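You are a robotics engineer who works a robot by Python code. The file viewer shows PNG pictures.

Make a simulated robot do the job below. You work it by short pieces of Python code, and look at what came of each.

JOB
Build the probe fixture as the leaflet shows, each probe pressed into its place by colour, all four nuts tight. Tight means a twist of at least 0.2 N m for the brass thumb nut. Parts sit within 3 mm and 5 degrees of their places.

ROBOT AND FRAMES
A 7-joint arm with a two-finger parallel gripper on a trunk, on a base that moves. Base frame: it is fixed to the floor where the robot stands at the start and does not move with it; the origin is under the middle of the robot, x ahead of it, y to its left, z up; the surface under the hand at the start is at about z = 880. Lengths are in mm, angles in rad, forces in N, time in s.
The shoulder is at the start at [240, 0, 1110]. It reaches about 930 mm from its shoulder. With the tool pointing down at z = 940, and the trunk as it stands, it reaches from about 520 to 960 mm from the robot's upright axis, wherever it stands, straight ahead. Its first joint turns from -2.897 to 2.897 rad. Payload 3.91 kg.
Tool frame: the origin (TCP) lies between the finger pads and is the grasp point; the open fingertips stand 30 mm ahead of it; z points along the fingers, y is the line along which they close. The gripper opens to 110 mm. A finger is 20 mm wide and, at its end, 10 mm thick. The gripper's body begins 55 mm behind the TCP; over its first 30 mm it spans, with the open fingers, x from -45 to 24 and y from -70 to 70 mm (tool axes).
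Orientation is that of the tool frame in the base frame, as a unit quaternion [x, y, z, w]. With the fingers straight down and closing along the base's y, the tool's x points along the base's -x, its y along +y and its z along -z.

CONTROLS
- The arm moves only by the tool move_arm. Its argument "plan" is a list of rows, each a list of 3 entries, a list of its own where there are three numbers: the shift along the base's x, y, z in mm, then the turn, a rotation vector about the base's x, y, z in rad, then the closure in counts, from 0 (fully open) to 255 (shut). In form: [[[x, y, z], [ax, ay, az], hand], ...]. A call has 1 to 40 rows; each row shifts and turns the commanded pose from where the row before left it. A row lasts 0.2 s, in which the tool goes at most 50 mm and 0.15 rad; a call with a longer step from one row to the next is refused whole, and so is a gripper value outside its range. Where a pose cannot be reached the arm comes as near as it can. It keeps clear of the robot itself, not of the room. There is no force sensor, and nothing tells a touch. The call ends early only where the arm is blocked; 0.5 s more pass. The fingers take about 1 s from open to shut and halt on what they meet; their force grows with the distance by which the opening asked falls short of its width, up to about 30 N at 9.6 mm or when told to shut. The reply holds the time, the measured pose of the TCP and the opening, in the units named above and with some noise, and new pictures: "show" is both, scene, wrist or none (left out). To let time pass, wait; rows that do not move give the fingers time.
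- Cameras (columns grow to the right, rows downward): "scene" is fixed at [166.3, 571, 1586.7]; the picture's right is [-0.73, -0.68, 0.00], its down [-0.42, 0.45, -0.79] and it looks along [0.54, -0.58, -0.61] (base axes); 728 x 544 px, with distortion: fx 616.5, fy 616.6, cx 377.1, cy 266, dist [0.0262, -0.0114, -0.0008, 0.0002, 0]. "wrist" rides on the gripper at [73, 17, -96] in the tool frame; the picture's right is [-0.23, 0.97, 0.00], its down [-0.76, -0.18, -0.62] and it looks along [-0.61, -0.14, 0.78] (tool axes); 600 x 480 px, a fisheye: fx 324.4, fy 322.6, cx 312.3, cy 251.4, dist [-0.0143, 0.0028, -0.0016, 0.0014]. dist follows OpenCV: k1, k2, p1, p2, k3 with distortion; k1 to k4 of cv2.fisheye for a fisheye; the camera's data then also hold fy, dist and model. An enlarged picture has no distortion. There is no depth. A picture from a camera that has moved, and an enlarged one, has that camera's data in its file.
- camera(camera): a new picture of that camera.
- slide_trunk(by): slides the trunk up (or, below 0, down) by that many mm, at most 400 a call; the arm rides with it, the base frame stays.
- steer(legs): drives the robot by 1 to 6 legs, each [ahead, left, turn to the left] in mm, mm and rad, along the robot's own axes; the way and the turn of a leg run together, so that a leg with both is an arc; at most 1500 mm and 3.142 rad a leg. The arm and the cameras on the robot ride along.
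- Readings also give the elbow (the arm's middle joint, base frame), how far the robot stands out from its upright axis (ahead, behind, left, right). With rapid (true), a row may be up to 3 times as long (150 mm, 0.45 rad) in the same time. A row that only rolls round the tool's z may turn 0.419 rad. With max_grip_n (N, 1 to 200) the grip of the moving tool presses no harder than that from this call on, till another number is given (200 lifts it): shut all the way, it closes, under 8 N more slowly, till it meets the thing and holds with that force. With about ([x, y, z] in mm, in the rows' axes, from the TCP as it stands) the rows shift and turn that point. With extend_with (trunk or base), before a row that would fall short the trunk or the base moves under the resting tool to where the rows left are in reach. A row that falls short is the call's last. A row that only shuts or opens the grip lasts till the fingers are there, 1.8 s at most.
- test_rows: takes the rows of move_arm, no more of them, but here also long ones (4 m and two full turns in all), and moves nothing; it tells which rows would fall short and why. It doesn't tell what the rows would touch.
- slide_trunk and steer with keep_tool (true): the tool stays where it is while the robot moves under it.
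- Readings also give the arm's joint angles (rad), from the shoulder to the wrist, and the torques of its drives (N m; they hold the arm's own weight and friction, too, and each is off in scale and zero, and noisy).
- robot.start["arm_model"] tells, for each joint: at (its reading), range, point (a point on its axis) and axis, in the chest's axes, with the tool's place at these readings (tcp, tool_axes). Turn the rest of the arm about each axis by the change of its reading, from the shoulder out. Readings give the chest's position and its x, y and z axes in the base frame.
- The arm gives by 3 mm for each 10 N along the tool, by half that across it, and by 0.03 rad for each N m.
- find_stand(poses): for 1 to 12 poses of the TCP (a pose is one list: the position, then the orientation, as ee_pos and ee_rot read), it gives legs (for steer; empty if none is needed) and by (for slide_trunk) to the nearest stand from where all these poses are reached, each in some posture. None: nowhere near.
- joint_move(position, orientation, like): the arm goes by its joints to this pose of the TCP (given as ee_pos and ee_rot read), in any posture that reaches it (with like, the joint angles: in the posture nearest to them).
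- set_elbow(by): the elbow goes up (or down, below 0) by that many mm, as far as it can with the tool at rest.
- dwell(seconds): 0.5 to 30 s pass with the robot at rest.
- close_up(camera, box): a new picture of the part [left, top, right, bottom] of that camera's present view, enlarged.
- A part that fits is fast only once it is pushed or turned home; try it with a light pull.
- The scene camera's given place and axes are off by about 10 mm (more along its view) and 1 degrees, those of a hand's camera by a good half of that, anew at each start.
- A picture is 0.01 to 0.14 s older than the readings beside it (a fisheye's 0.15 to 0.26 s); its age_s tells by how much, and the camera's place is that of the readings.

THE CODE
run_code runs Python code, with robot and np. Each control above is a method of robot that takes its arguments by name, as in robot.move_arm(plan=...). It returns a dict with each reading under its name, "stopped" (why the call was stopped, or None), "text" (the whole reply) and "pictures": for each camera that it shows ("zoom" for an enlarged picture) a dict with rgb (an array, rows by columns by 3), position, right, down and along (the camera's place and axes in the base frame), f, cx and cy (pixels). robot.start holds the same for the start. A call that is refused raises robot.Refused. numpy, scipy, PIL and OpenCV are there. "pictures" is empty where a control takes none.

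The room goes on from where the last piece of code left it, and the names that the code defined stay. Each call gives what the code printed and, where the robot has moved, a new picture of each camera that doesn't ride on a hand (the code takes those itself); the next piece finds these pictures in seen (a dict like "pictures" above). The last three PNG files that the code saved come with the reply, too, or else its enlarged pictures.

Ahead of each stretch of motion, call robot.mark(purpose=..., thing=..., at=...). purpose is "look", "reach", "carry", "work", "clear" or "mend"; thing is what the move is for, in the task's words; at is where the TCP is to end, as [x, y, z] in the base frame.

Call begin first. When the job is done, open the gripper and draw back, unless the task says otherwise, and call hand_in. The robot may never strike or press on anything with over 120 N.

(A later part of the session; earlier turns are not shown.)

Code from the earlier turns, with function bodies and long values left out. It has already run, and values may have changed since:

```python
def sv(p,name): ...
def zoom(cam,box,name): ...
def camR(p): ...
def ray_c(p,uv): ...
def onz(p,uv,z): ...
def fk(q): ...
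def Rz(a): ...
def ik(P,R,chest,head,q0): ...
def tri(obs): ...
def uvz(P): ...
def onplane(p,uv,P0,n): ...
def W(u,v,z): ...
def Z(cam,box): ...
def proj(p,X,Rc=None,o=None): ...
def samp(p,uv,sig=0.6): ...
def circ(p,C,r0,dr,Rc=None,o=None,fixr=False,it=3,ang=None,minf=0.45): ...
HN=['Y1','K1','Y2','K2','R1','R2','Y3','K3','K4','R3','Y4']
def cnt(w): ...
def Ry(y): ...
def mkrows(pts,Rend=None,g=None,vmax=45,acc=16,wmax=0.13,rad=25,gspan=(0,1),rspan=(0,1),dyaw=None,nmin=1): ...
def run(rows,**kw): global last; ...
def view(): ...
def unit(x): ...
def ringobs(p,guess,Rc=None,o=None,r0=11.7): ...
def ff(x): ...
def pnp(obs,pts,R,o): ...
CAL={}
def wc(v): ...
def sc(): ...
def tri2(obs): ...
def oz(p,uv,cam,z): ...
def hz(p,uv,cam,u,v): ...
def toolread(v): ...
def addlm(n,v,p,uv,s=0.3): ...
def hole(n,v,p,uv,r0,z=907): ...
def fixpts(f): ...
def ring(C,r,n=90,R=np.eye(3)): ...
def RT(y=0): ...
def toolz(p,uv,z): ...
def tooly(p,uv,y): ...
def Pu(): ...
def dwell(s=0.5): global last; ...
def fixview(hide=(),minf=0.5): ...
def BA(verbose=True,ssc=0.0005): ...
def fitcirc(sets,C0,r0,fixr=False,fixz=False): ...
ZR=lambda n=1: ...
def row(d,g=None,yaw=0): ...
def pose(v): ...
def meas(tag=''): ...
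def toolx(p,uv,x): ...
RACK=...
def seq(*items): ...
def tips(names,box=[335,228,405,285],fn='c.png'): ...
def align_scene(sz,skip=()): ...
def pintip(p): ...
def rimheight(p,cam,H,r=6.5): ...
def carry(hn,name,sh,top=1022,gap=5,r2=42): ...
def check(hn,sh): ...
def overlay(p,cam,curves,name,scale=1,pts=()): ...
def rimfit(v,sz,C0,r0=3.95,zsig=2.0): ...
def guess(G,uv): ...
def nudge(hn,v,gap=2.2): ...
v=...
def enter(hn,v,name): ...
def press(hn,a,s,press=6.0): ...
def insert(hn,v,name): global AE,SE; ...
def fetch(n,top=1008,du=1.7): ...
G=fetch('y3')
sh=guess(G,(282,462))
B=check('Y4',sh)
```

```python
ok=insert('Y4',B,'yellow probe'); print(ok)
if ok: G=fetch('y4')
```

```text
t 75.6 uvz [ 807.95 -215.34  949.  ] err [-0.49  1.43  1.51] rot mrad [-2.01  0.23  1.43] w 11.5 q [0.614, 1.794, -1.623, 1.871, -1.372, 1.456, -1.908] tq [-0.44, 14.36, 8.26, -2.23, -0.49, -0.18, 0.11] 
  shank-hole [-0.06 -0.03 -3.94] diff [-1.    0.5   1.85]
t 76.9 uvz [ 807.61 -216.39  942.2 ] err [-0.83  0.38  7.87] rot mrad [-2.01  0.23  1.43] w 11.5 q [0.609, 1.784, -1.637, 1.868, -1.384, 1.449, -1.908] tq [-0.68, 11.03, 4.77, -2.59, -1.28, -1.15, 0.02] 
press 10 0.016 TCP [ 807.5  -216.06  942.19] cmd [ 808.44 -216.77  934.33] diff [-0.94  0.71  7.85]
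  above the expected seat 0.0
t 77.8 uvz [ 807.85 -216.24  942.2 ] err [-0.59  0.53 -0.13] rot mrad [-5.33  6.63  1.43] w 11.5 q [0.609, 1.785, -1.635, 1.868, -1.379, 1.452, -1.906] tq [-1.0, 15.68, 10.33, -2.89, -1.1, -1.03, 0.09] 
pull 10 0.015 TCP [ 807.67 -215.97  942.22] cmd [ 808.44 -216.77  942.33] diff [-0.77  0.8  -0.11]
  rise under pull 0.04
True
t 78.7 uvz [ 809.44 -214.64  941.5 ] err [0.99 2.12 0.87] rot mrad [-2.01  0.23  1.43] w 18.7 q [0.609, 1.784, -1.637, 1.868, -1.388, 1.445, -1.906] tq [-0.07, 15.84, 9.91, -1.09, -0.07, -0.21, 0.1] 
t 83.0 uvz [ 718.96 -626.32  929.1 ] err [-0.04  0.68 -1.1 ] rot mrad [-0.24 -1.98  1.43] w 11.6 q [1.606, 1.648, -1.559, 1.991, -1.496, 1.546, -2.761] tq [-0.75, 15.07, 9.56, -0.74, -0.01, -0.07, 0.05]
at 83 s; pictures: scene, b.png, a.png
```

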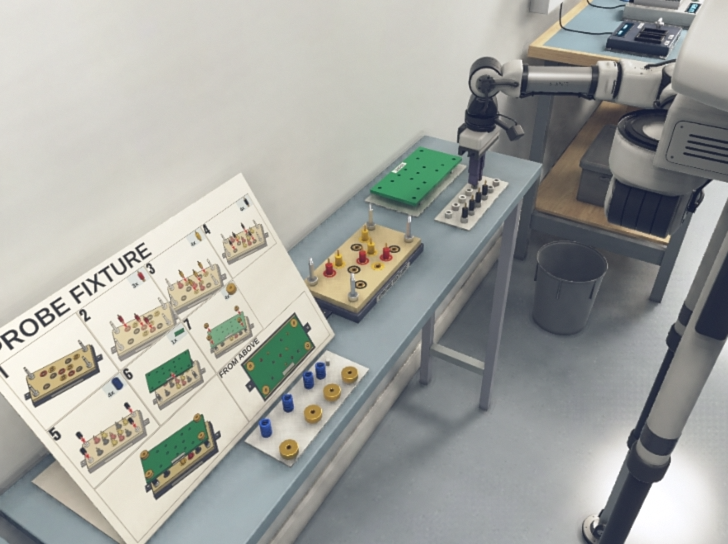

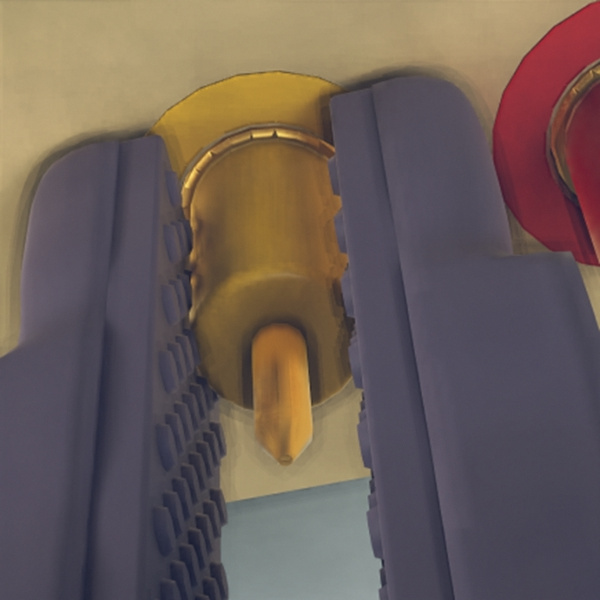

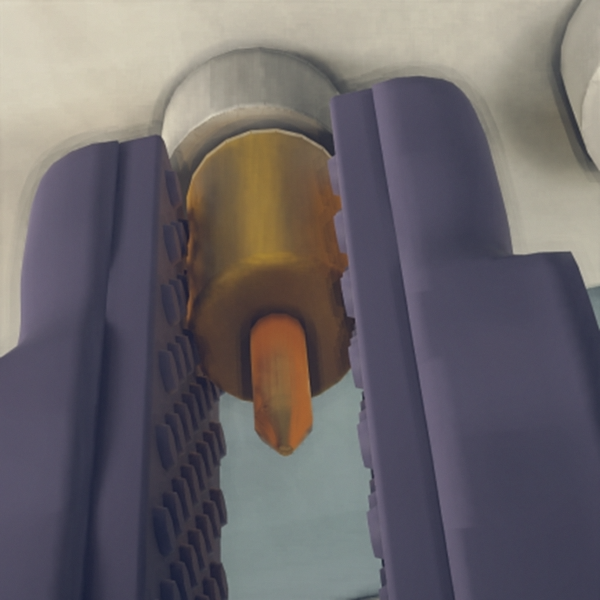

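```python
sh=guess(G,(285,453)); carry('Y3','yellow probe',sh,r2=38); B=check('Y3',sh)
```

```text
t 86.7 uvz [ 743.14 -243.9   959.1 ] err [-1.12  2.38  2.2 ] rot mrad [ 3.96 -0.42  1.44] w 11.6 q [0.763, 1.815, -1.566, 2.115, -1.361, 1.447, -1.806] tq [-0.32, 14.37, 9.12, -1.69, -0.01, -0.03, -0.03] 
rings 6 0.021 scene off [1.27 0.58 1.35 1.06 1.43 1.08 1.43 1.59] TCP [ 743.86 -243.81  957.47] diff [-0.41  2.47  0.57] 
guess [ 1.   -0.05 43.4 ] shank in tool [ 1.06 -0.14 43.27] fit 0.019 shank-hole [-0.42  2.24  4.7 ]
at 87 s; pictures: scene, a.png
```

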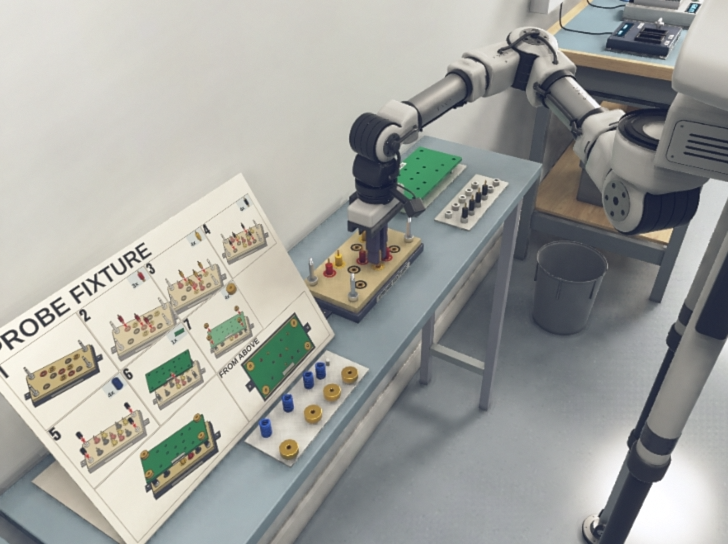

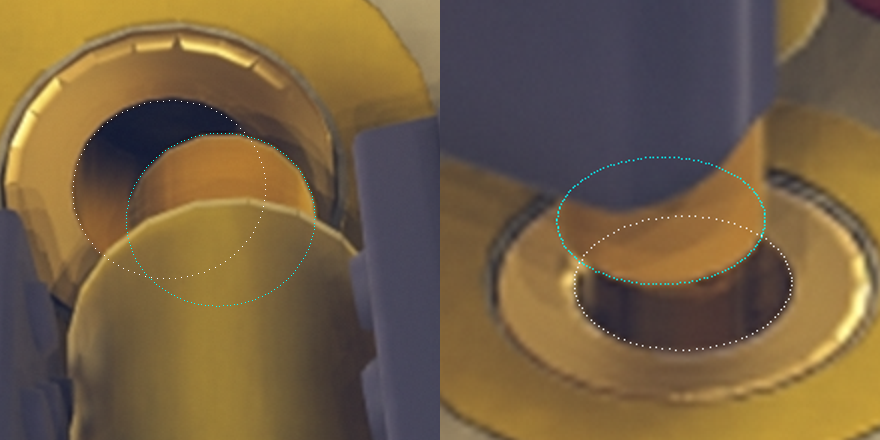

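```python
def nudge(hn,v,gap=2.4,k=0.65):
    d=uvz(CAL['pts'][hn]-v['C']); run(seq((k*d[0],k*d[1],min(0,d[2]+gap)),3)); return check(hn,v['sh'])
B=nudge('Y3',B)
if np.linalg.norm(uvz(CAL['pts']['Y3']-B['C'])[:2])<1.5:
    ok=insert('Y3',B,'yellow probe'); print(ok)
    if ok: G=fetch('k1')
```

```text
t 87.6 uvz [ 743.38 -247.43  957.2 ] err [-1.15  0.29  2.6 ] rot mrad [ 1.97 -0.2   1.43] w 11.6 q [0.768, 1.812, -1.571, 2.117, -1.368, 1.443, -1.81] tq [-0.66, 13.74, 9.12, -2.3, -0.04, -0.06, 0.02] 
rings 5 0.017 scene off [1.26 0.59 1.4  1.03 1.5  1.07 1.38 1.61] TCP [ 743.93 -246.04  954.69] diff [-0.61  1.69  0.1 ] 
guess [ 1.06 -0.14 43.27] shank in tool [ 0.99 -0.15 43.43] fit 0.024 shank-hole [-0.29 -0.04  1.76]
t 88.9 uvz [ 745.13 -246.49  950.1 ] err [0.3  1.2  1.26] rot mrad [4.17 1.57 3.42] w 11.6 q [0.766, 1.805, -1.581, 2.117, -1.375, 1.436, -1.812] tq [0.42, 13.26, 7.92, -1.95, -0.47, 0.17, 0.07] 
  shank-hole [-0.03 -0.04 -2.86] diff [-0.62  1.56  1.23]
t 90.2 uvz [ 743.86 -246.21  942.6 ] err [-0.97  1.48  8.  ] rot mrad [ 7.71 -2.84  3.43] w 11.6 q [0.766, 1.792, -1.6, 2.121, -1.396, 1.422, -1.81] tq [1.3, 11.21, 2.78, -1.37, -0.72, 0.71, 0.03] 
press 5 0.025 TCP [ 744.13 -246.26  941.9 ] cmd [ 744.83 -247.68  934.6 ] diff [-0.7   1.43  7.3 ]
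  above the expected seat 0.07
t 91.1 uvz [ 743.93 -246.33  942.7 ] err [-0.89  1.36  0.1 ] rot mrad [ 9.92 -1.07  3.43] w 11.6 q [0.77, 1.794, -1.595, 2.124, -1.393, 1.422, -1.81] tq [1.8, 14.92, 9.07, -2.13, -0.39, 1.44, 0.07] 
pull 5 0.026 TCP [ 744.19 -246.37  941.96] cmd [ 744.83 -247.68  942.6 ] diff [-0.63  1.31 -0.64]
  rise under pull 0.05
True
t 92.0 uvz [ 744.6  -249.34  942.7 ] err [-0.23 -1.66  1.8 ] rot mrad [2.19 1.78 1.43] w 18.4 q [0.768, 1.796, -1.599, 2.119, -1.391, 1.431, -1.812] tq [-0.97, 14.0, 8.9, -1.76, -0.04, 0.0, 0.08] 
t 95.7 uvz [ 683.84 -491.23  932.6 ] err [ 0.34 -0.23  2.4 ] rot mrad [-2.01  0.23  1.43] w 11.8 q [1.506, 1.66, -1.532, 2.313, -1.484, 1.539, -2.342] tq [-0.73, 12.21, 8.47, -0.06, 0.18, -0.28, 0.05]
at 96 s; pictures: scene, b.png, a.png
```

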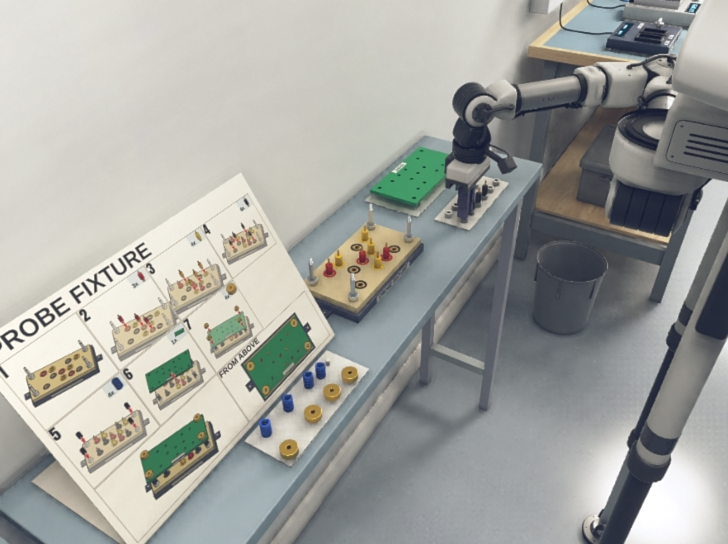

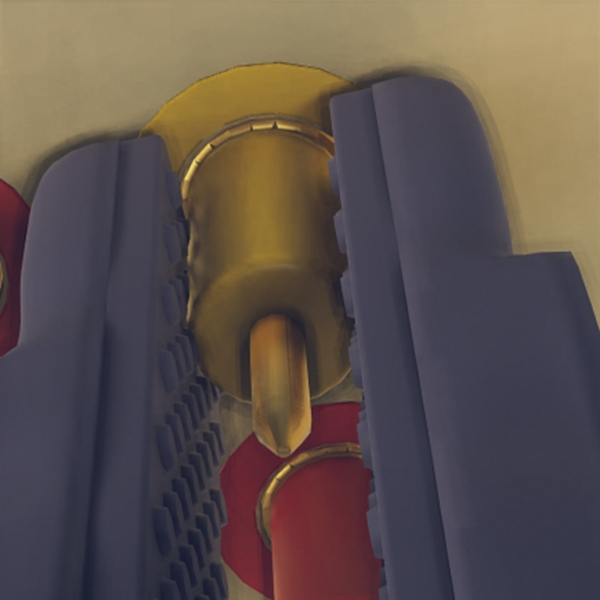

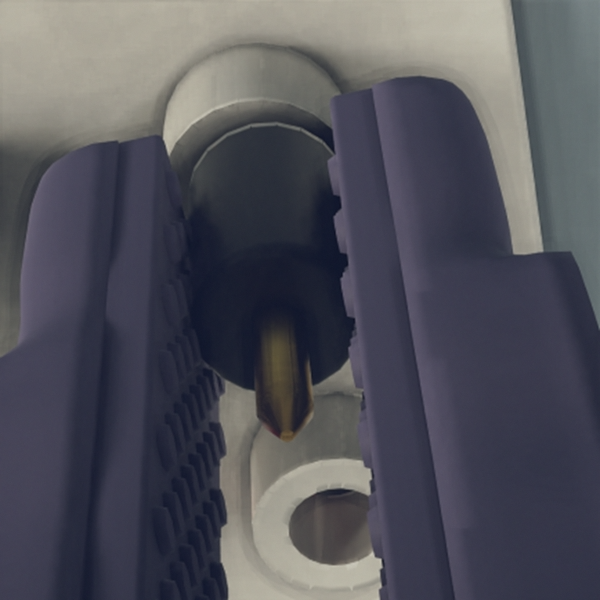

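```python
def fixview(hide=(),minf=0.36):
    v=view(); v['P'],v['Rt']=toolread(v); cam=wc(v); v['obs']={}; v['info']={}; zs={}
    px=proj(v['full'],np.array([CAL['pts'][n] for n in HN]),*cam)
    for n,a in zip(HN,px):
        if n in hide or not(25<a[0]<575 and 25<a[1]<300): continue
        z=zs[n]=Z('wrist',[max(0,a[0]-50),max(0,a[1]-50),min(600,a[0]+50),a[1]+50])
        c=circ(z,CAL['pts'][n],12,2.5,*cam,minf=0.5)
        if c is not None and abs(c[1]-12)<0.5 and c[3]<0.08: v['obs'][n]=ray_c(z,proj(z,c[0],*cam))[0]
    if len(v['obs'])>=3:
        pose(v); cam=wc(v)
        for n,z in zs.items():
            if n in v['obs']: continue
            c=circ(z,CAL['pts'][n],12,0.8,*cam,minf=minf,fixr=True,it=1)
            if c is not None and c[3]<0.08 and np.linalg.norm(c[0]-CAL['pts'][n])<0.4: v['obs'][n]=ray_c(z,proj(z,c[0],*cam))[0]
    return v
sh=guess(G,(286,438)); carry('K1','black probe',sh,r2=34); B=check('K1',sh)
```

```text
t 98.8 uvz [ 808.03 -275.99  958.4 ] err [ 1.12  0.41 -1.99] rot mrad [-0.02  0.01  1.43] w 11.8 q [0.766, 1.772, -1.573, 1.923, -1.384, 1.501, -2.0] tq [-0.23, 15.73, 9.77, -1.38, 0.03, -0.01, -0.04] 
rings 11 0.017 scene off [1.68 0.47] TCP [ 808.17 -275.71  959.26] diff [ 1.25  0.69 -1.14] 
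guess [-0.28 -0.05 46.9 ] shank in tool [ 0.33 -0.29 46.07] fit 0.042 shank-hole [0.61 0.13 3.69]
at 99 s; pictures: scene, a.png
```

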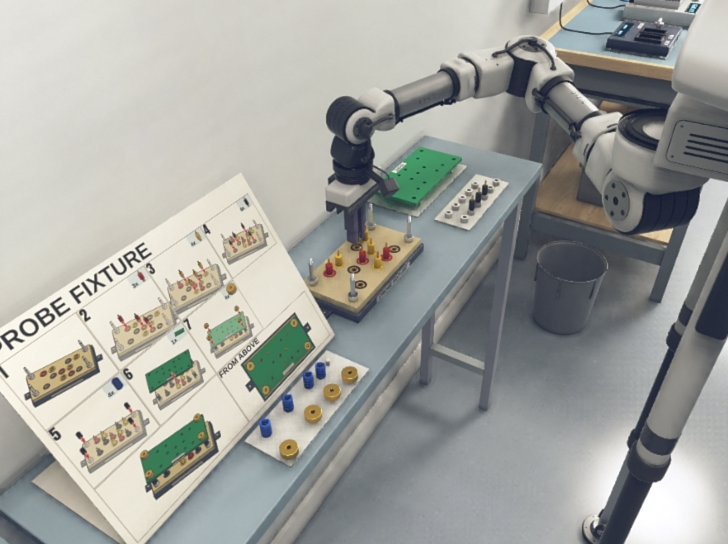

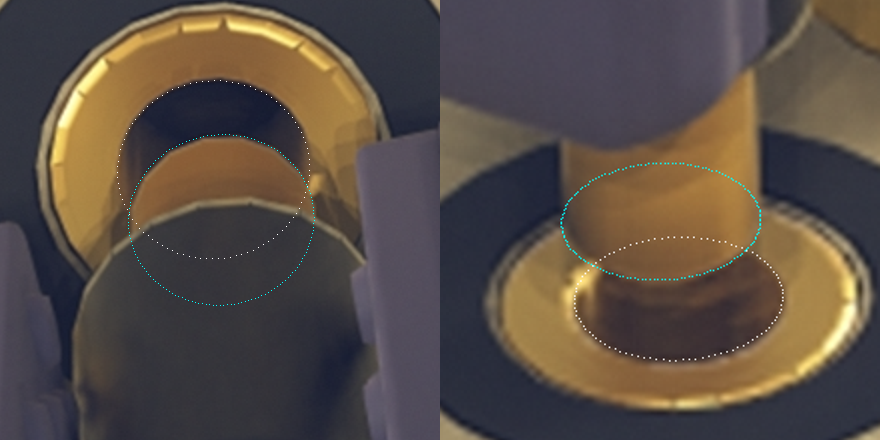

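```python
ok=insert('K1',B,'black probe'); print(ok)
if ok: G=fetch('k2',du=1.2)
```

```text
t 100.1 uvz [ 806.59 -274.65  957.2 ] err [0.29 1.88 4.5 ] rot mrad [-0.02  0.01  1.43] w 11.8 q [0.77, 1.768, -1.578, 1.932, -1.391, 1.496, -1.995] tq [-0.93, 14.26, 8.07, -0.96, 0.09, -0.17, 0.04] 
  shank-hole [-1.81 -0.47  0.66] diff [-0.55  0.23  3.53]
NOT ENTERED
False
at 100 s; pictures: scene, b.png
```

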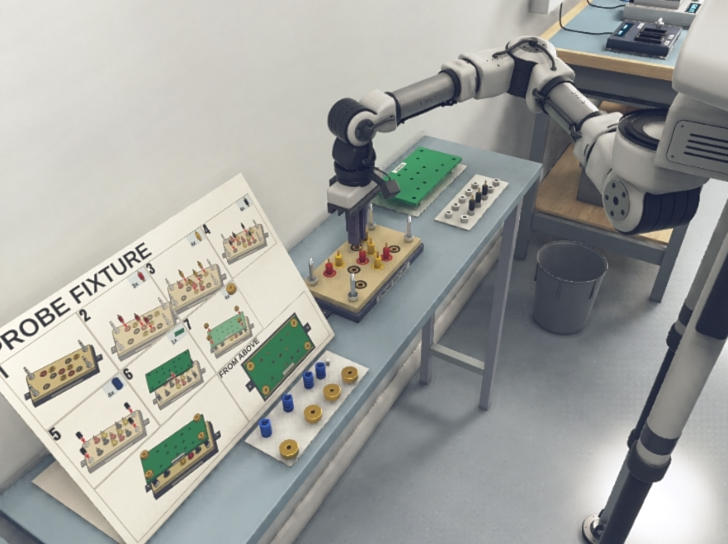

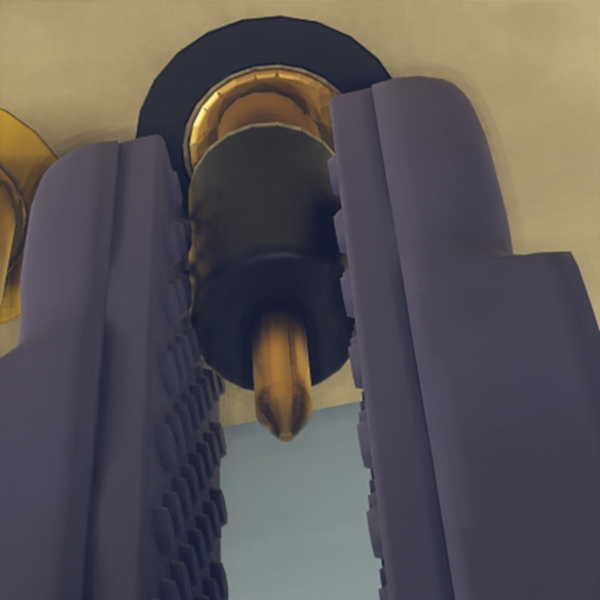

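```python
def reenter(hn,a,s,name):
    robot.mark(purpose='mend',thing=name+', line up with its socket',at=(a['P']+W(-s[0],-s[1],-4)).tolist())
    run(seq((-s[0]*0.5,-s[1]*0.5,1.2),(-s[0]*0.5,-s[1]*0.5,0),(0,0,-1.7),(0,0,-2),2))
    b=fixview(); pose(b); b['sh']=a['sh']; s=uvz(b['P']+b['Rt']@a['sh']-CAL['pts'][hn]); print('  shank-hole',s,'diff',uvz(b['P'])-Pu())
    return b,s
AE,SE=reenter('K1',AE,SE,'black probe')
if SE[2]<-1.8:
    robot.mark(purpose='work',thing='black probe, press home',at=(AE['P']+[0,0,-11.1-SE[2]]).tolist())
    ok=press('K1',AE,SE); print(ok)
    if ok: G=fetch('k2',du=1.2)
else: sv(Z('wrist',[280,160,380,260]),'b.png')
```

```text
t 101.4 uvz [ 807.89 -275.24  952.7 ] err [-0.22  0.81  2.5 ] rot mrad [-2.01  0.23  1.43] w 11.8 q [0.764, 1.763, -1.587, 1.927, -1.398, 1.492, -1.997] tq [-0.3, 14.01, 9.01, -1.13, -0.05, -0.27, 0.01] 
  shank-hole [ 0.02 -0.03 -3.45] diff [-0.5   0.26  1.91]
t 102.7 uvz [ 807.78 -276.65  944.8 ] err [-0.33 -0.6   8.25] rot mrad [-4.    0.45  1.43] w 11.8 q [0.761, 1.754, -1.602, 1.927, -1.414, 1.484, -1.993] tq [-2.03, 11.45, 5.83, -0.46, -0.13, -1.13, 0.12] 
press 10 0.019 TCP [ 807.64 -275.71  944.34] cmd [ 808.11 -276.06  936.55] diff [-0.47  0.34  7.79]
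  above the expected seat -0.13
t 103.6 uvz [ 808.  -276.6  944.9] err [-0.11 -0.54  0.35] rot mrad [-7.54  4.85  1.42] w 11.8 q [0.761, 1.756, -1.6, 1.927, -1.408, 1.485, -1.993] tq [-1.41, 15.03, 11.04, -1.97, -0.13, -0.82, 0.03] 
pull 10 0.015 TCP [ 807.76 -275.69  944.32] cmd [ 808.11 -276.06  944.55] diff [-0.35  0.37 -0.23]
  rise under pull -0.02
True
t 104.6 uvz [ 808.74 -275.12  944.6 ] err [0.63 0.93 1.75] rot mrad [-0.45 -3.96  3.42] w 18.5 q [0.763, 1.754, -1.602, 1.93, -1.417, 1.478, -1.991] tq [-0.07, 14.95, 9.51, -1.34, -0.06, -0.12, 0.01] 
t 108.4 uvz [ 681.84 -523.86  930.2 ] err [-0.96  1.14  0.  ] rot mrad [-6.63 -5.3   3.41] w 11.5 q [1.573, 1.655, -1.538, 2.276, -1.496, 1.539, -2.445] tq [-2.12, 12.53, 8.5, 0.6, 0.7, -0.56, 0.12]
at 108 s; pictures: scene, b.png, a.png
```

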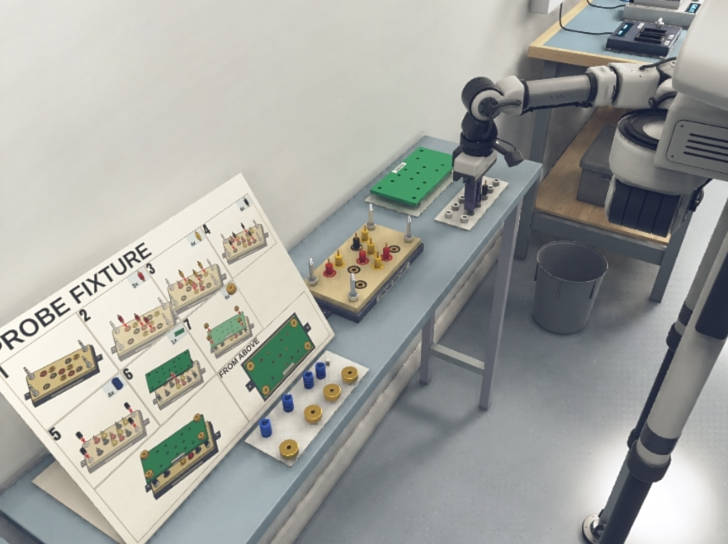

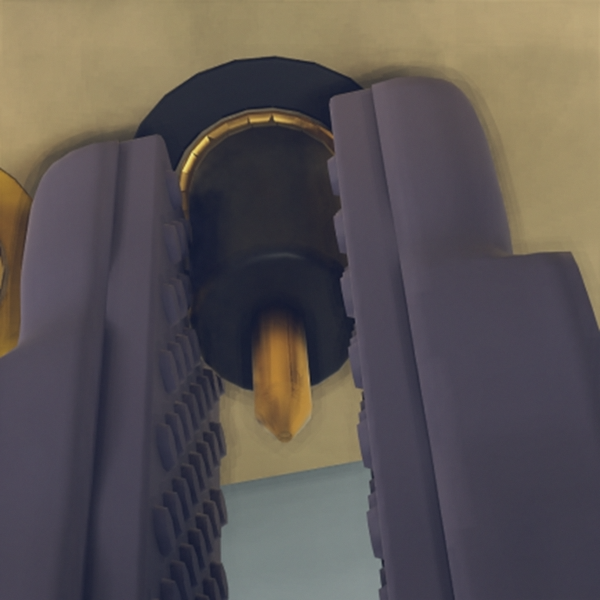

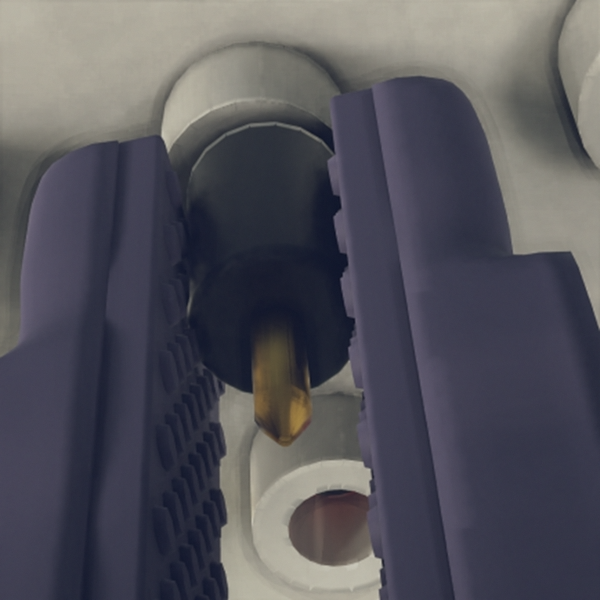

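```python
MEAN=np.array([-0.5,0.5,1.2])
def carry(hn,name,sh,top=1022,gap=5,r2=42):
    H=uvz(CAL['pts'][hn]); c=Pu(); T=W(H[0],H[1],H[2]+gap)-RT()@np.array(sh); T=uvz(T)-MEAN
    robot.mark(purpose='carry',thing=name,at=W(T[0],T[1],T[2]-gap-10).tolist())
    run(seq(mkrows([W(c[0],c[1],top),W(T[0],T[1],top),W(*T)],rad=[40,r2],acc=14),3))
def enter(hn,v,name):
    d=uvz(CAL['pts'][hn]-(v['P']+v['Rt']@v['sh'])); at=(v['P']+W(d[0],d[1],d[2]-11.1)).tolist()
    d=d+0.4*(uvz(v['P'])-Pu()-MEAN); gap=-d[2]; z1=-max(0,gap-2.4); z2=-(gap+z1-0.4)
    robot.mark(purpose='work',thing=name+', press home',at=at)
    run(seq((d[0],d[1],z1),(0,0,z2),(0,0,-1.9),(0,0,-2.5),2))
    a=fixview(); pose(a); a['sh']=v['sh']; s=uvz(a['P']+a['Rt']@v['sh']-CAL['pts'][hn]); print('  shank-hole',s,'diff',uvz(a['P'])-Pu())
    return a,s
sh=guess(G,(285,443)); carry('K2','black probe',sh,r2=30); B=check('K2',sh)
```

```text
t 111.3 uvz [ 743.95 -307.27  958.8 ] err [-0.71 -0.8   1.  ] rot mrad [-2.44 -3.75  1.43] w 11.5 q [0.939, 1.813, -1.548, 2.162, -1.363, 1.452, -1.934] tq [-0.31, 13.79, 8.82, -2.01, -0.03, -0.14, 0.01] 
rings 10 0.013 scene off [1.42 0.58 1.23 0.99] TCP [ 743.92 -306.85  958.36] diff [-0.74 -0.38  0.56] 
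guess [ 1.02 -0.05 44.5 ] shank in tool [ 0.98 -0.21 44.83] fit 0.021 shank-hole [-0.06 -1.02  4.03]
at 111 s; pictures: scene, a.png
```

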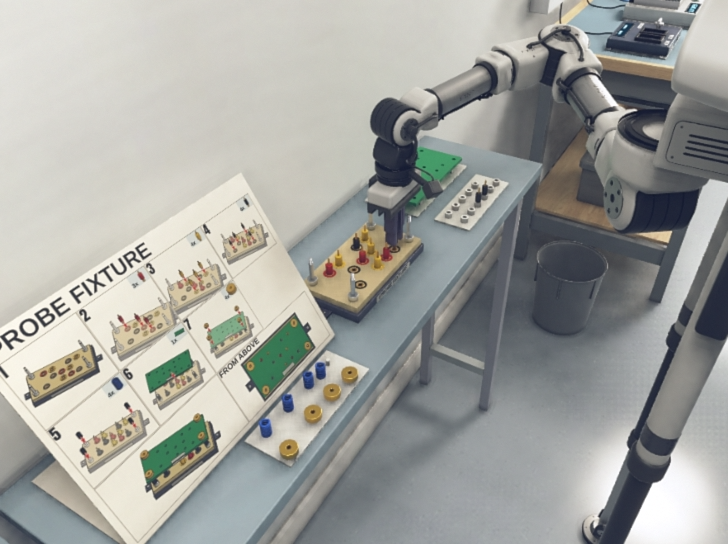

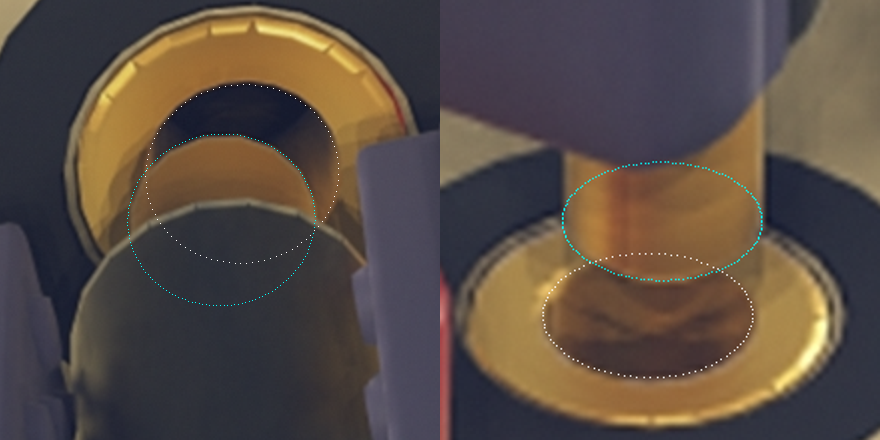

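```python
ok=insert('K2',B,'black probe'); print(ok)
if ok: G=fetch('k3',du=1.2)
```

```text
t 112.6 uvz [ 745.33 -306.14  951.2 ] err [ 0.71 -0.34  1.69] rot mrad [-6.2  -1.33  1.42] w 11.5 q [0.927, 1.806, -1.567, 2.162, -1.379, 1.447, -1.925] tq [-1.96, 12.99, 8.38, -1.52, 0.07, -0.93, 0.05] 
  shank-hole [-0.01  0.14 -3.11] diff [-0.63  0.31  1.7 ]
t 113.9 uvz [ 743.75 -306.82  944.1 ] err [-0.87 -1.01  8.58] rot mrad [-4.65 -5.52  3.41] w 11.5 q [0.925, 1.798, -1.587, 2.164, -1.4, 1.435, -1.92] tq [-2.54, 9.68, 4.08, -0.21, 0.09, -1.29, 0.03] 
press 8 0.018 TCP [ 743.94 -305.62  942.96] cmd [ 744.62 -305.81  935.52] diff [-0.68  0.19  7.44]
  above the expected seat -0.27
t 114.8 uvz [ 743.94 -306.86  944.1 ] err [-0.68 -1.05  0.58] rot mrad [-4.43 -3.53  3.41] w 11.5 q [0.927, 1.798, -1.585, 2.166, -1.395, 1.436, -1.923] tq [-1.96, 13.14, 10.52, -1.88, -0.09, -0.98, 0.03] 
pull 9 0.018 TCP [ 744.06 -305.66  943.09] cmd [ 744.62 -305.81  943.52] diff [-0.56  0.14 -0.43]
  rise under pull 0.13
True
t 115.8 uvz [ 744.86 -305.02  942.3 ] err [0.24 0.79 0.48] rot mrad [-4.43 -3.53  3.41] w 18.5 q [0.923, 1.796, -1.588, 2.162, -1.396, 1.435, -1.923] tq [-0.44, 13.05, 9.1, -1.49, -0.06, -0.12, 0.07] 
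t 119.5 uvz [ 681.81 -557.76  930.3 ] err [-0.79  1.14  0.1 ] rot mrad [-2.23 -1.76  3.42] w 11.3 q [1.628, 1.658, -1.546, 2.224, -1.491, 1.538, -2.555] tq [-1.88, 13.1, 8.4, 0.11, 0.42, -0.4, 0.07]
at 120 s; pictures: scene, b.png, a.png
```

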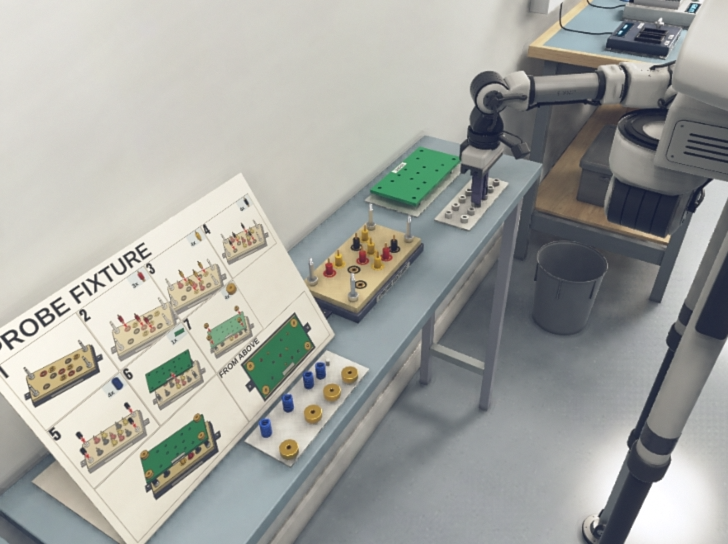

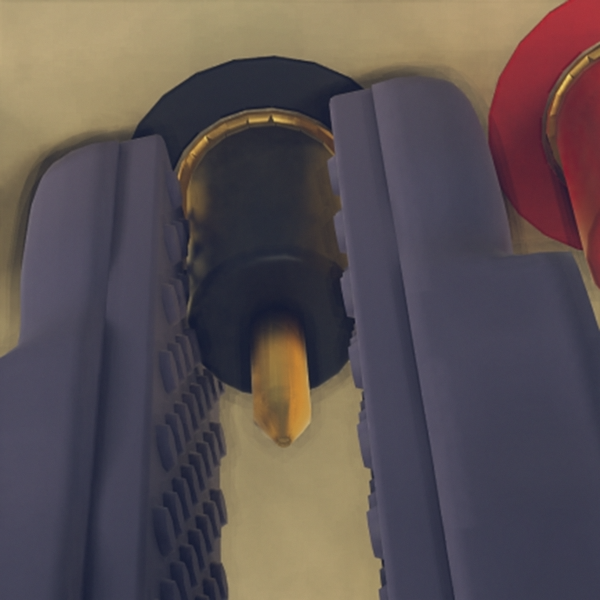

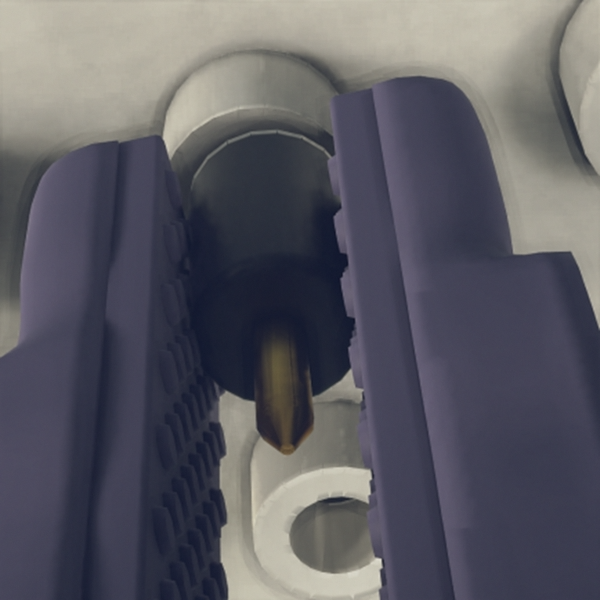

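```python
sh=guess(G,(287,452)); carry('K3','black probe',sh,r2=34); B=check('K3',sh)
```

```text
t 123.0 uvz [ 776.88 -213.17  958.2 ] err [0.87 3.37 0.31] rot mrad [-2.23 -1.76  3.42] w 11.3 q [0.644, 1.806, -1.588, 1.974, -1.363, 1.463, -1.833] tq [-0.22, 14.7, 9.36, -1.98, 0.02, -0.08, 0.0] 
rings 10 0.018 scene off [1.51 1.02 1.34 0.75] TCP [ 776.1  -213.79  957.67] diff [ 0.08  2.75 -0.23] 
guess [ 0.19 -0.05 44.6 ] shank in tool [ 0.13 -0.15 44.97] fit 0.043 shank-hole [0.65 2.16 3.2 ]
at 123 s; pictures: scene, a.png
```

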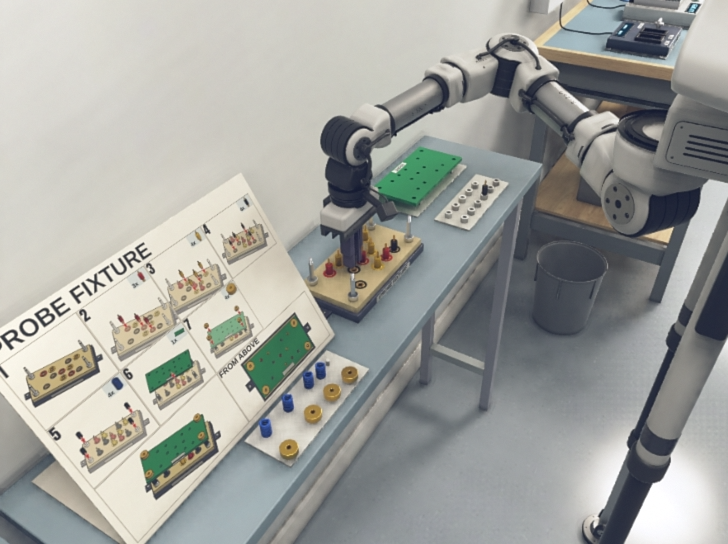

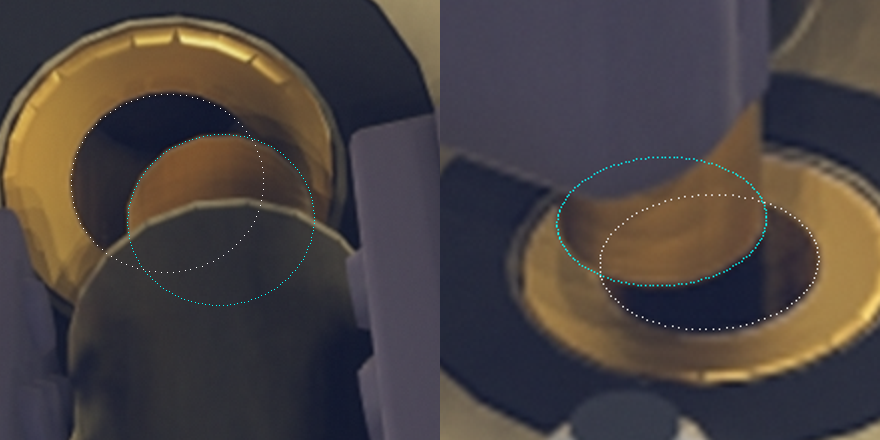

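```python
B=nudge('K3',B,k=0.6)
ok=False
if np.linalg.norm(uvz(CAL['pts']['K3']-B['C'])[:2])<1.5:
    ok=insert('K3',B,'black probe'); print(ok)
    if ok: G=fetch('k4',du=1.2)
```

```text
t 123.9 uvz [ 775.68 -213.52  958.3 ] err [0.05 4.32 1.21] rot mrad [-2.23 -1.76  3.42] w 11.3 q [0.651, 1.806, -1.587, 1.979, -1.363, 1.463, -1.834] tq [-0.53, 14.54, 9.56, -1.42, -0.01, -0.1, 0.07] 
rings 10 0.014 scene off [1.36 1.05 1.34 0.73] TCP [ 775.81 -215.53  957.4 ] diff [0.18 2.3  0.3 ] 
guess [ 0.13 -0.15 44.97] shank in tool [ 0.39 -0.2  44.63] fit 0.026 shank-hole [0.13 0.38 3.27]
t 125.2 uvz [ 775.05 -215.43  951.1 ] err [-0.72  2.07  1.64] rot mrad [-2.44 -3.75  3.42] w 11.3 q [0.649, 1.798, -1.6, 1.983, -1.377, 1.454, -1.831] tq [-0.66, 14.01, 8.19, -0.91, 0.1, -0.24, 0.06] 
  shank-hole [ 0.04 -0.   -3.49] diff [-0.11  1.66  1.17]
t 126.5 uvz [ 776.3  -216.73  942.9 ] err [0.53 0.77 7.05] rot mrad [-0.67 -5.95  3.42] w 11.3 q [0.648, 1.789, -1.616, 1.984, -1.395, 1.442, -1.827] tq [-1.06, 11.13, 4.1, -0.41, 0.05, -0.43, 0.01] 
press 9 0.012 TCP [ 775.55 -216.01  942.9 ] cmd [ 775.77 -217.5   935.85] diff [-0.22  1.49  7.05]
  above the expected seat -0.13
t 127.4 uvz [ 776.52 -216.67  942.9 ] err [ 0.75  0.83 -0.95] rot mrad [-0.24 -1.98  3.42] w 11.3 q [0.648, 1.789, -1.614, 1.984, -1.389, 1.445, -1.829] tq [-0.65, 15.34, 10.35, -1.86, -0.18, -0.26, 0.07] 
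pull 8 0.013 TCP [ 775.76 -215.94  942.93] cmd [ 775.77 -217.5   943.85] diff [-0.01  1.56 -0.92]
  rise under pull 0.03
True
t 128.3 uvz [ 775.86 -215.5   943.4 ] err [0.09 2.   1.25] rot mrad [-0.24 -1.98  3.42] w 18.5 q [0.648, 1.789, -1.616, 1.984, -1.391, 1.443, -1.829] tq [-0.79, 14.64, 9.37, -0.99, -0.05, -0.11, 0.03] 
t 132.6 uvz [ 683.14 -594.72  930.6 ] err [ 0.64 -1.82  0.4 ] rot mrad [ 1.75 -2.19  3.42] w 11.5 q [1.676, 1.609, -1.522, 2.159, -1.511, 1.587, -2.663] tq [-0.45, 13.85, 8.59, -0.47, -0.17, -0.06, 0.01]
at 133 s; pictures: scene, b.png, a.png
```

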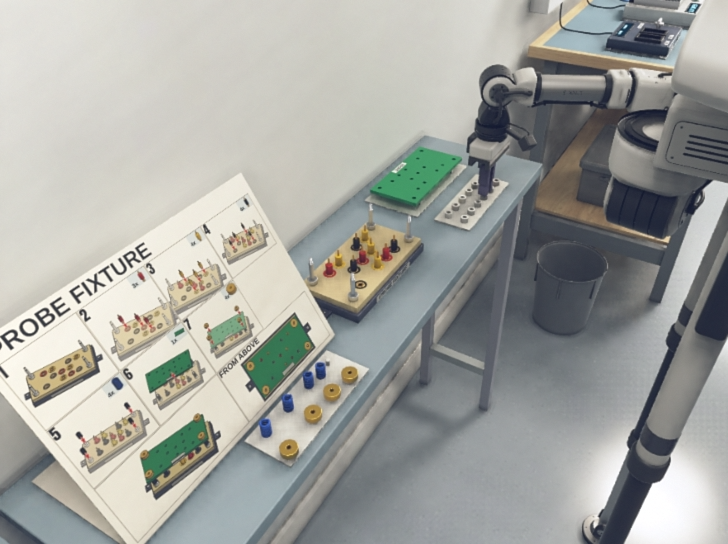

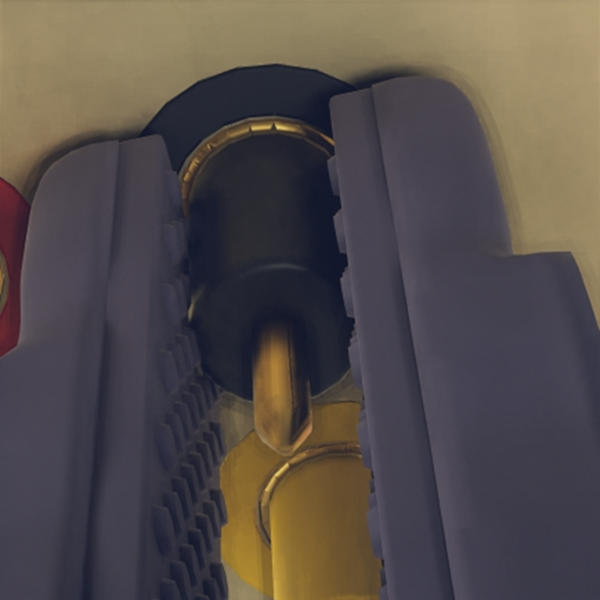

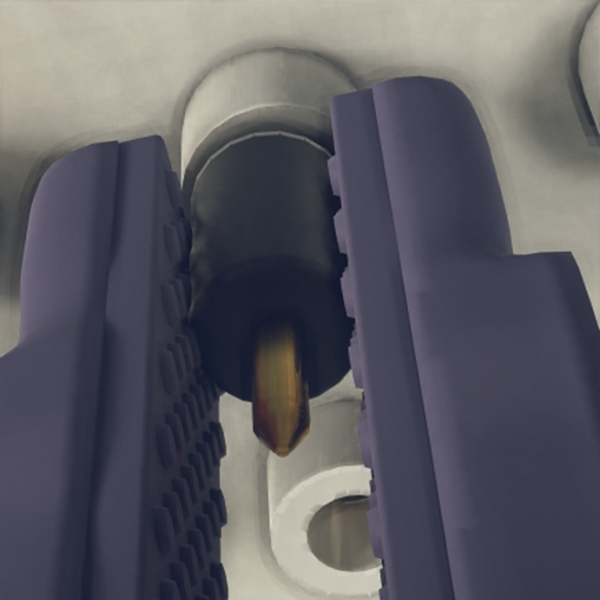

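```python
zt=tips([n for n in HN if n!='K4'],[315,222,410,295])
ST1=Z('scene',[245,345,375,470]); sv(ST1,'a.png')
ST2=Z('scene',[295,355,365,405]); sv(ST2,'b.png')
ST3=Z('scene',[250,390,325,462]); SL=Z('scene',[200,160,360,350])
```

```text
at 133 s; pictures: c.png, a.png, b.png
```

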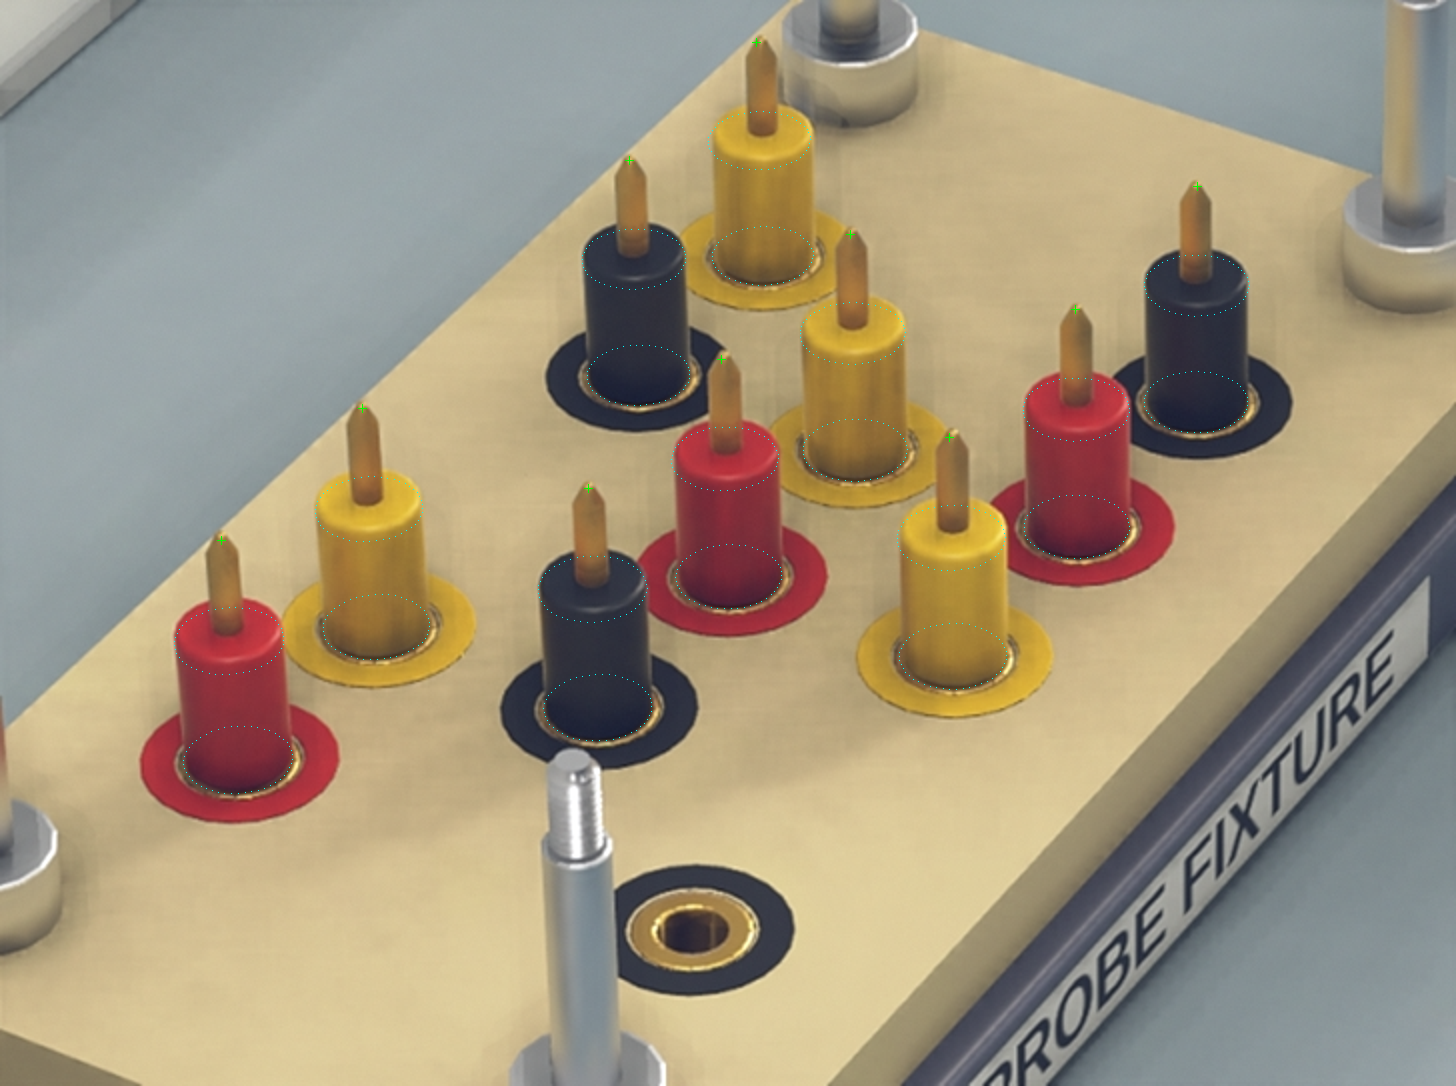

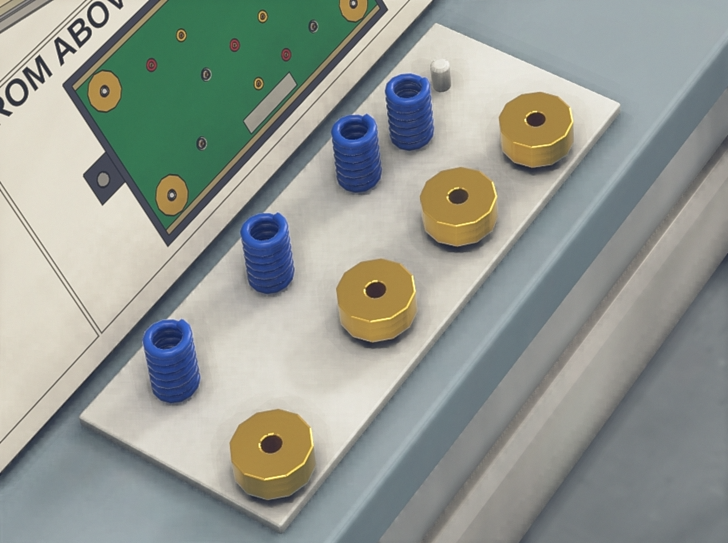

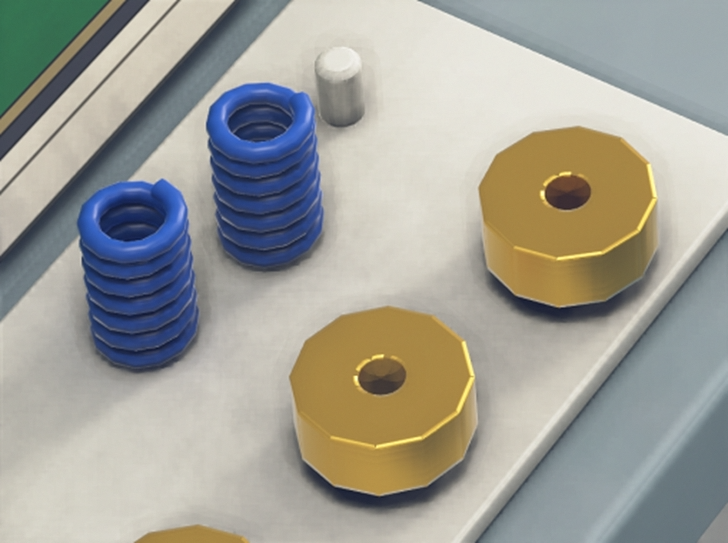

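```python
MEAN=np.array([-0.3,1.2,0.9])
sh=guess(G,(282,455)); carry('K4','black probe',sh,r2=36); B=check('K4',sh)
```

```text
t 136.3 uvz [ 743.49 -185.9   958.8 ] err [-0.    1.28  0.31] rot mrad [ 1.75 -2.19  3.42] w 11.5 q [0.593, 1.806, -1.569, 2.039, -1.361, 1.464, -1.716] tq [-0.93, 13.68, 9.11, -1.68, -0.05, -0.15, 0.02] 
rings 7 0.01 scene off [1.25 1.11] TCP [ 744.85 -185.37  958.87] diff [1.35 1.81 0.38] 
guess [-0.19 -0.05 44.9 ] shank in tool [ 0.16  0.05 44.65] fit 0.02 shank-hole [1.33 0.78 4.73]
at 136 s; pictures: scene, a.png
```

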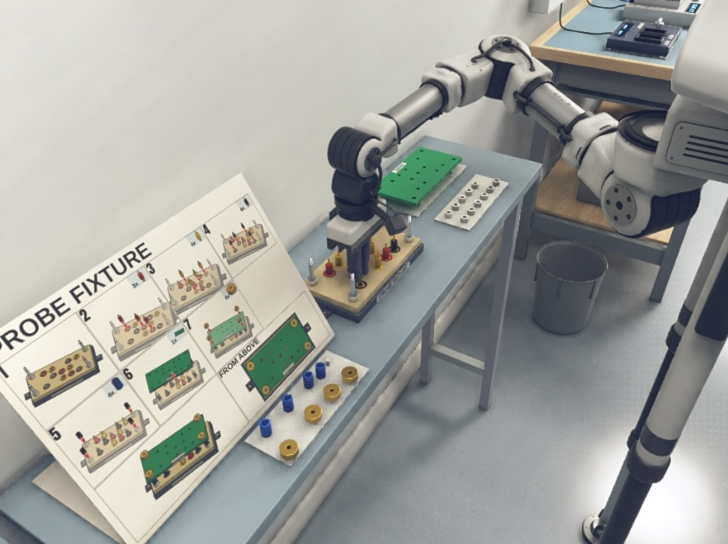

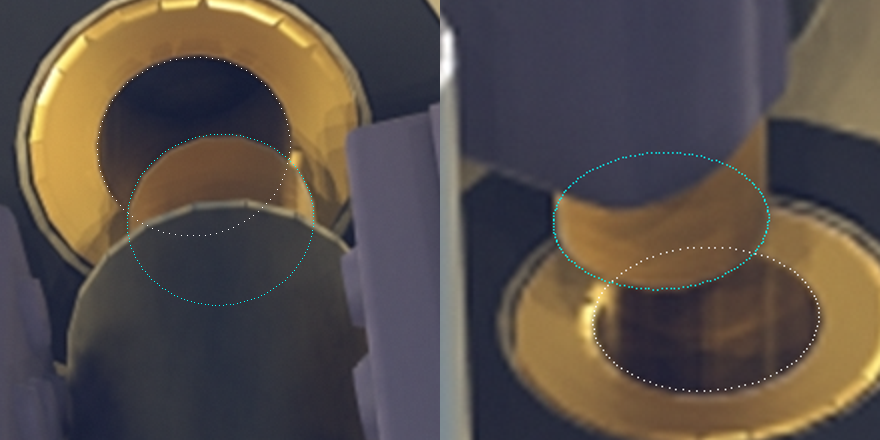

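```python
VK=B; VK['left']=Z('wrist',[400,0,600,260]); VK['scn']=Z('scene',[290,170,420,310])
ok=insert('K4',B,'black probe'); print(ok)
sv(VK['full'],'a.png'); sv(VK['scn'],'c.png')
```

```text
t 137.7 uvz [ 743.69 -185.94  949.  ] err [ 0.86  1.76 -0.56] rot mrad [ 5.51 -4.61  3.42] w 11.5 q [0.599, 1.798, -1.585, 2.053, -1.384, 1.449, -1.707] tq [-0.4, 13.08, 7.84, -1.15, 0.41, 0.46, 0.02] 
  shank-hole [ 0.02 -0.11 -3.67] diff [0.46 1.34 0.91]
t 139.0 uvz [ 743.17 -186.44  943.8 ] err [0.34 1.27 7.67] rot mrad [ 3.31 -6.38  3.42] w 11.5 q [0.593, 1.789, -1.6, 2.053, -1.4, 1.44, -1.703] tq [-0.97, 10.93, 3.52, 0.25, 0.51, 0.08, 0.07] 
press 5 0.014 TCP [ 743.3  -186.18  942.92] cmd [ 742.82 -187.71  936.13] diff [0.48 1.53 6.79]
  above the expected seat -0.13
t 139.9 uvz [ 743.36 -186.49  943.8 ] err [ 0.54  1.22 -0.33] rot mrad [ 3.52 -4.4   3.42] w 11.5 q [0.595, 1.791, -1.599, 2.054, -1.395, 1.442, -1.705] tq [-0.15, 13.79, 8.95, -0.79, 0.34, 0.43, 0.06] 
pull 5 0.012 TCP [ 743.49 -186.19  942.95] cmd [ 742.82 -187.71  944.13] diff [ 0.66  1.51 -1.18]
  rise under pull 0.03
True
at 140 s; pictures: scene, b.png, a.png, c.png
```

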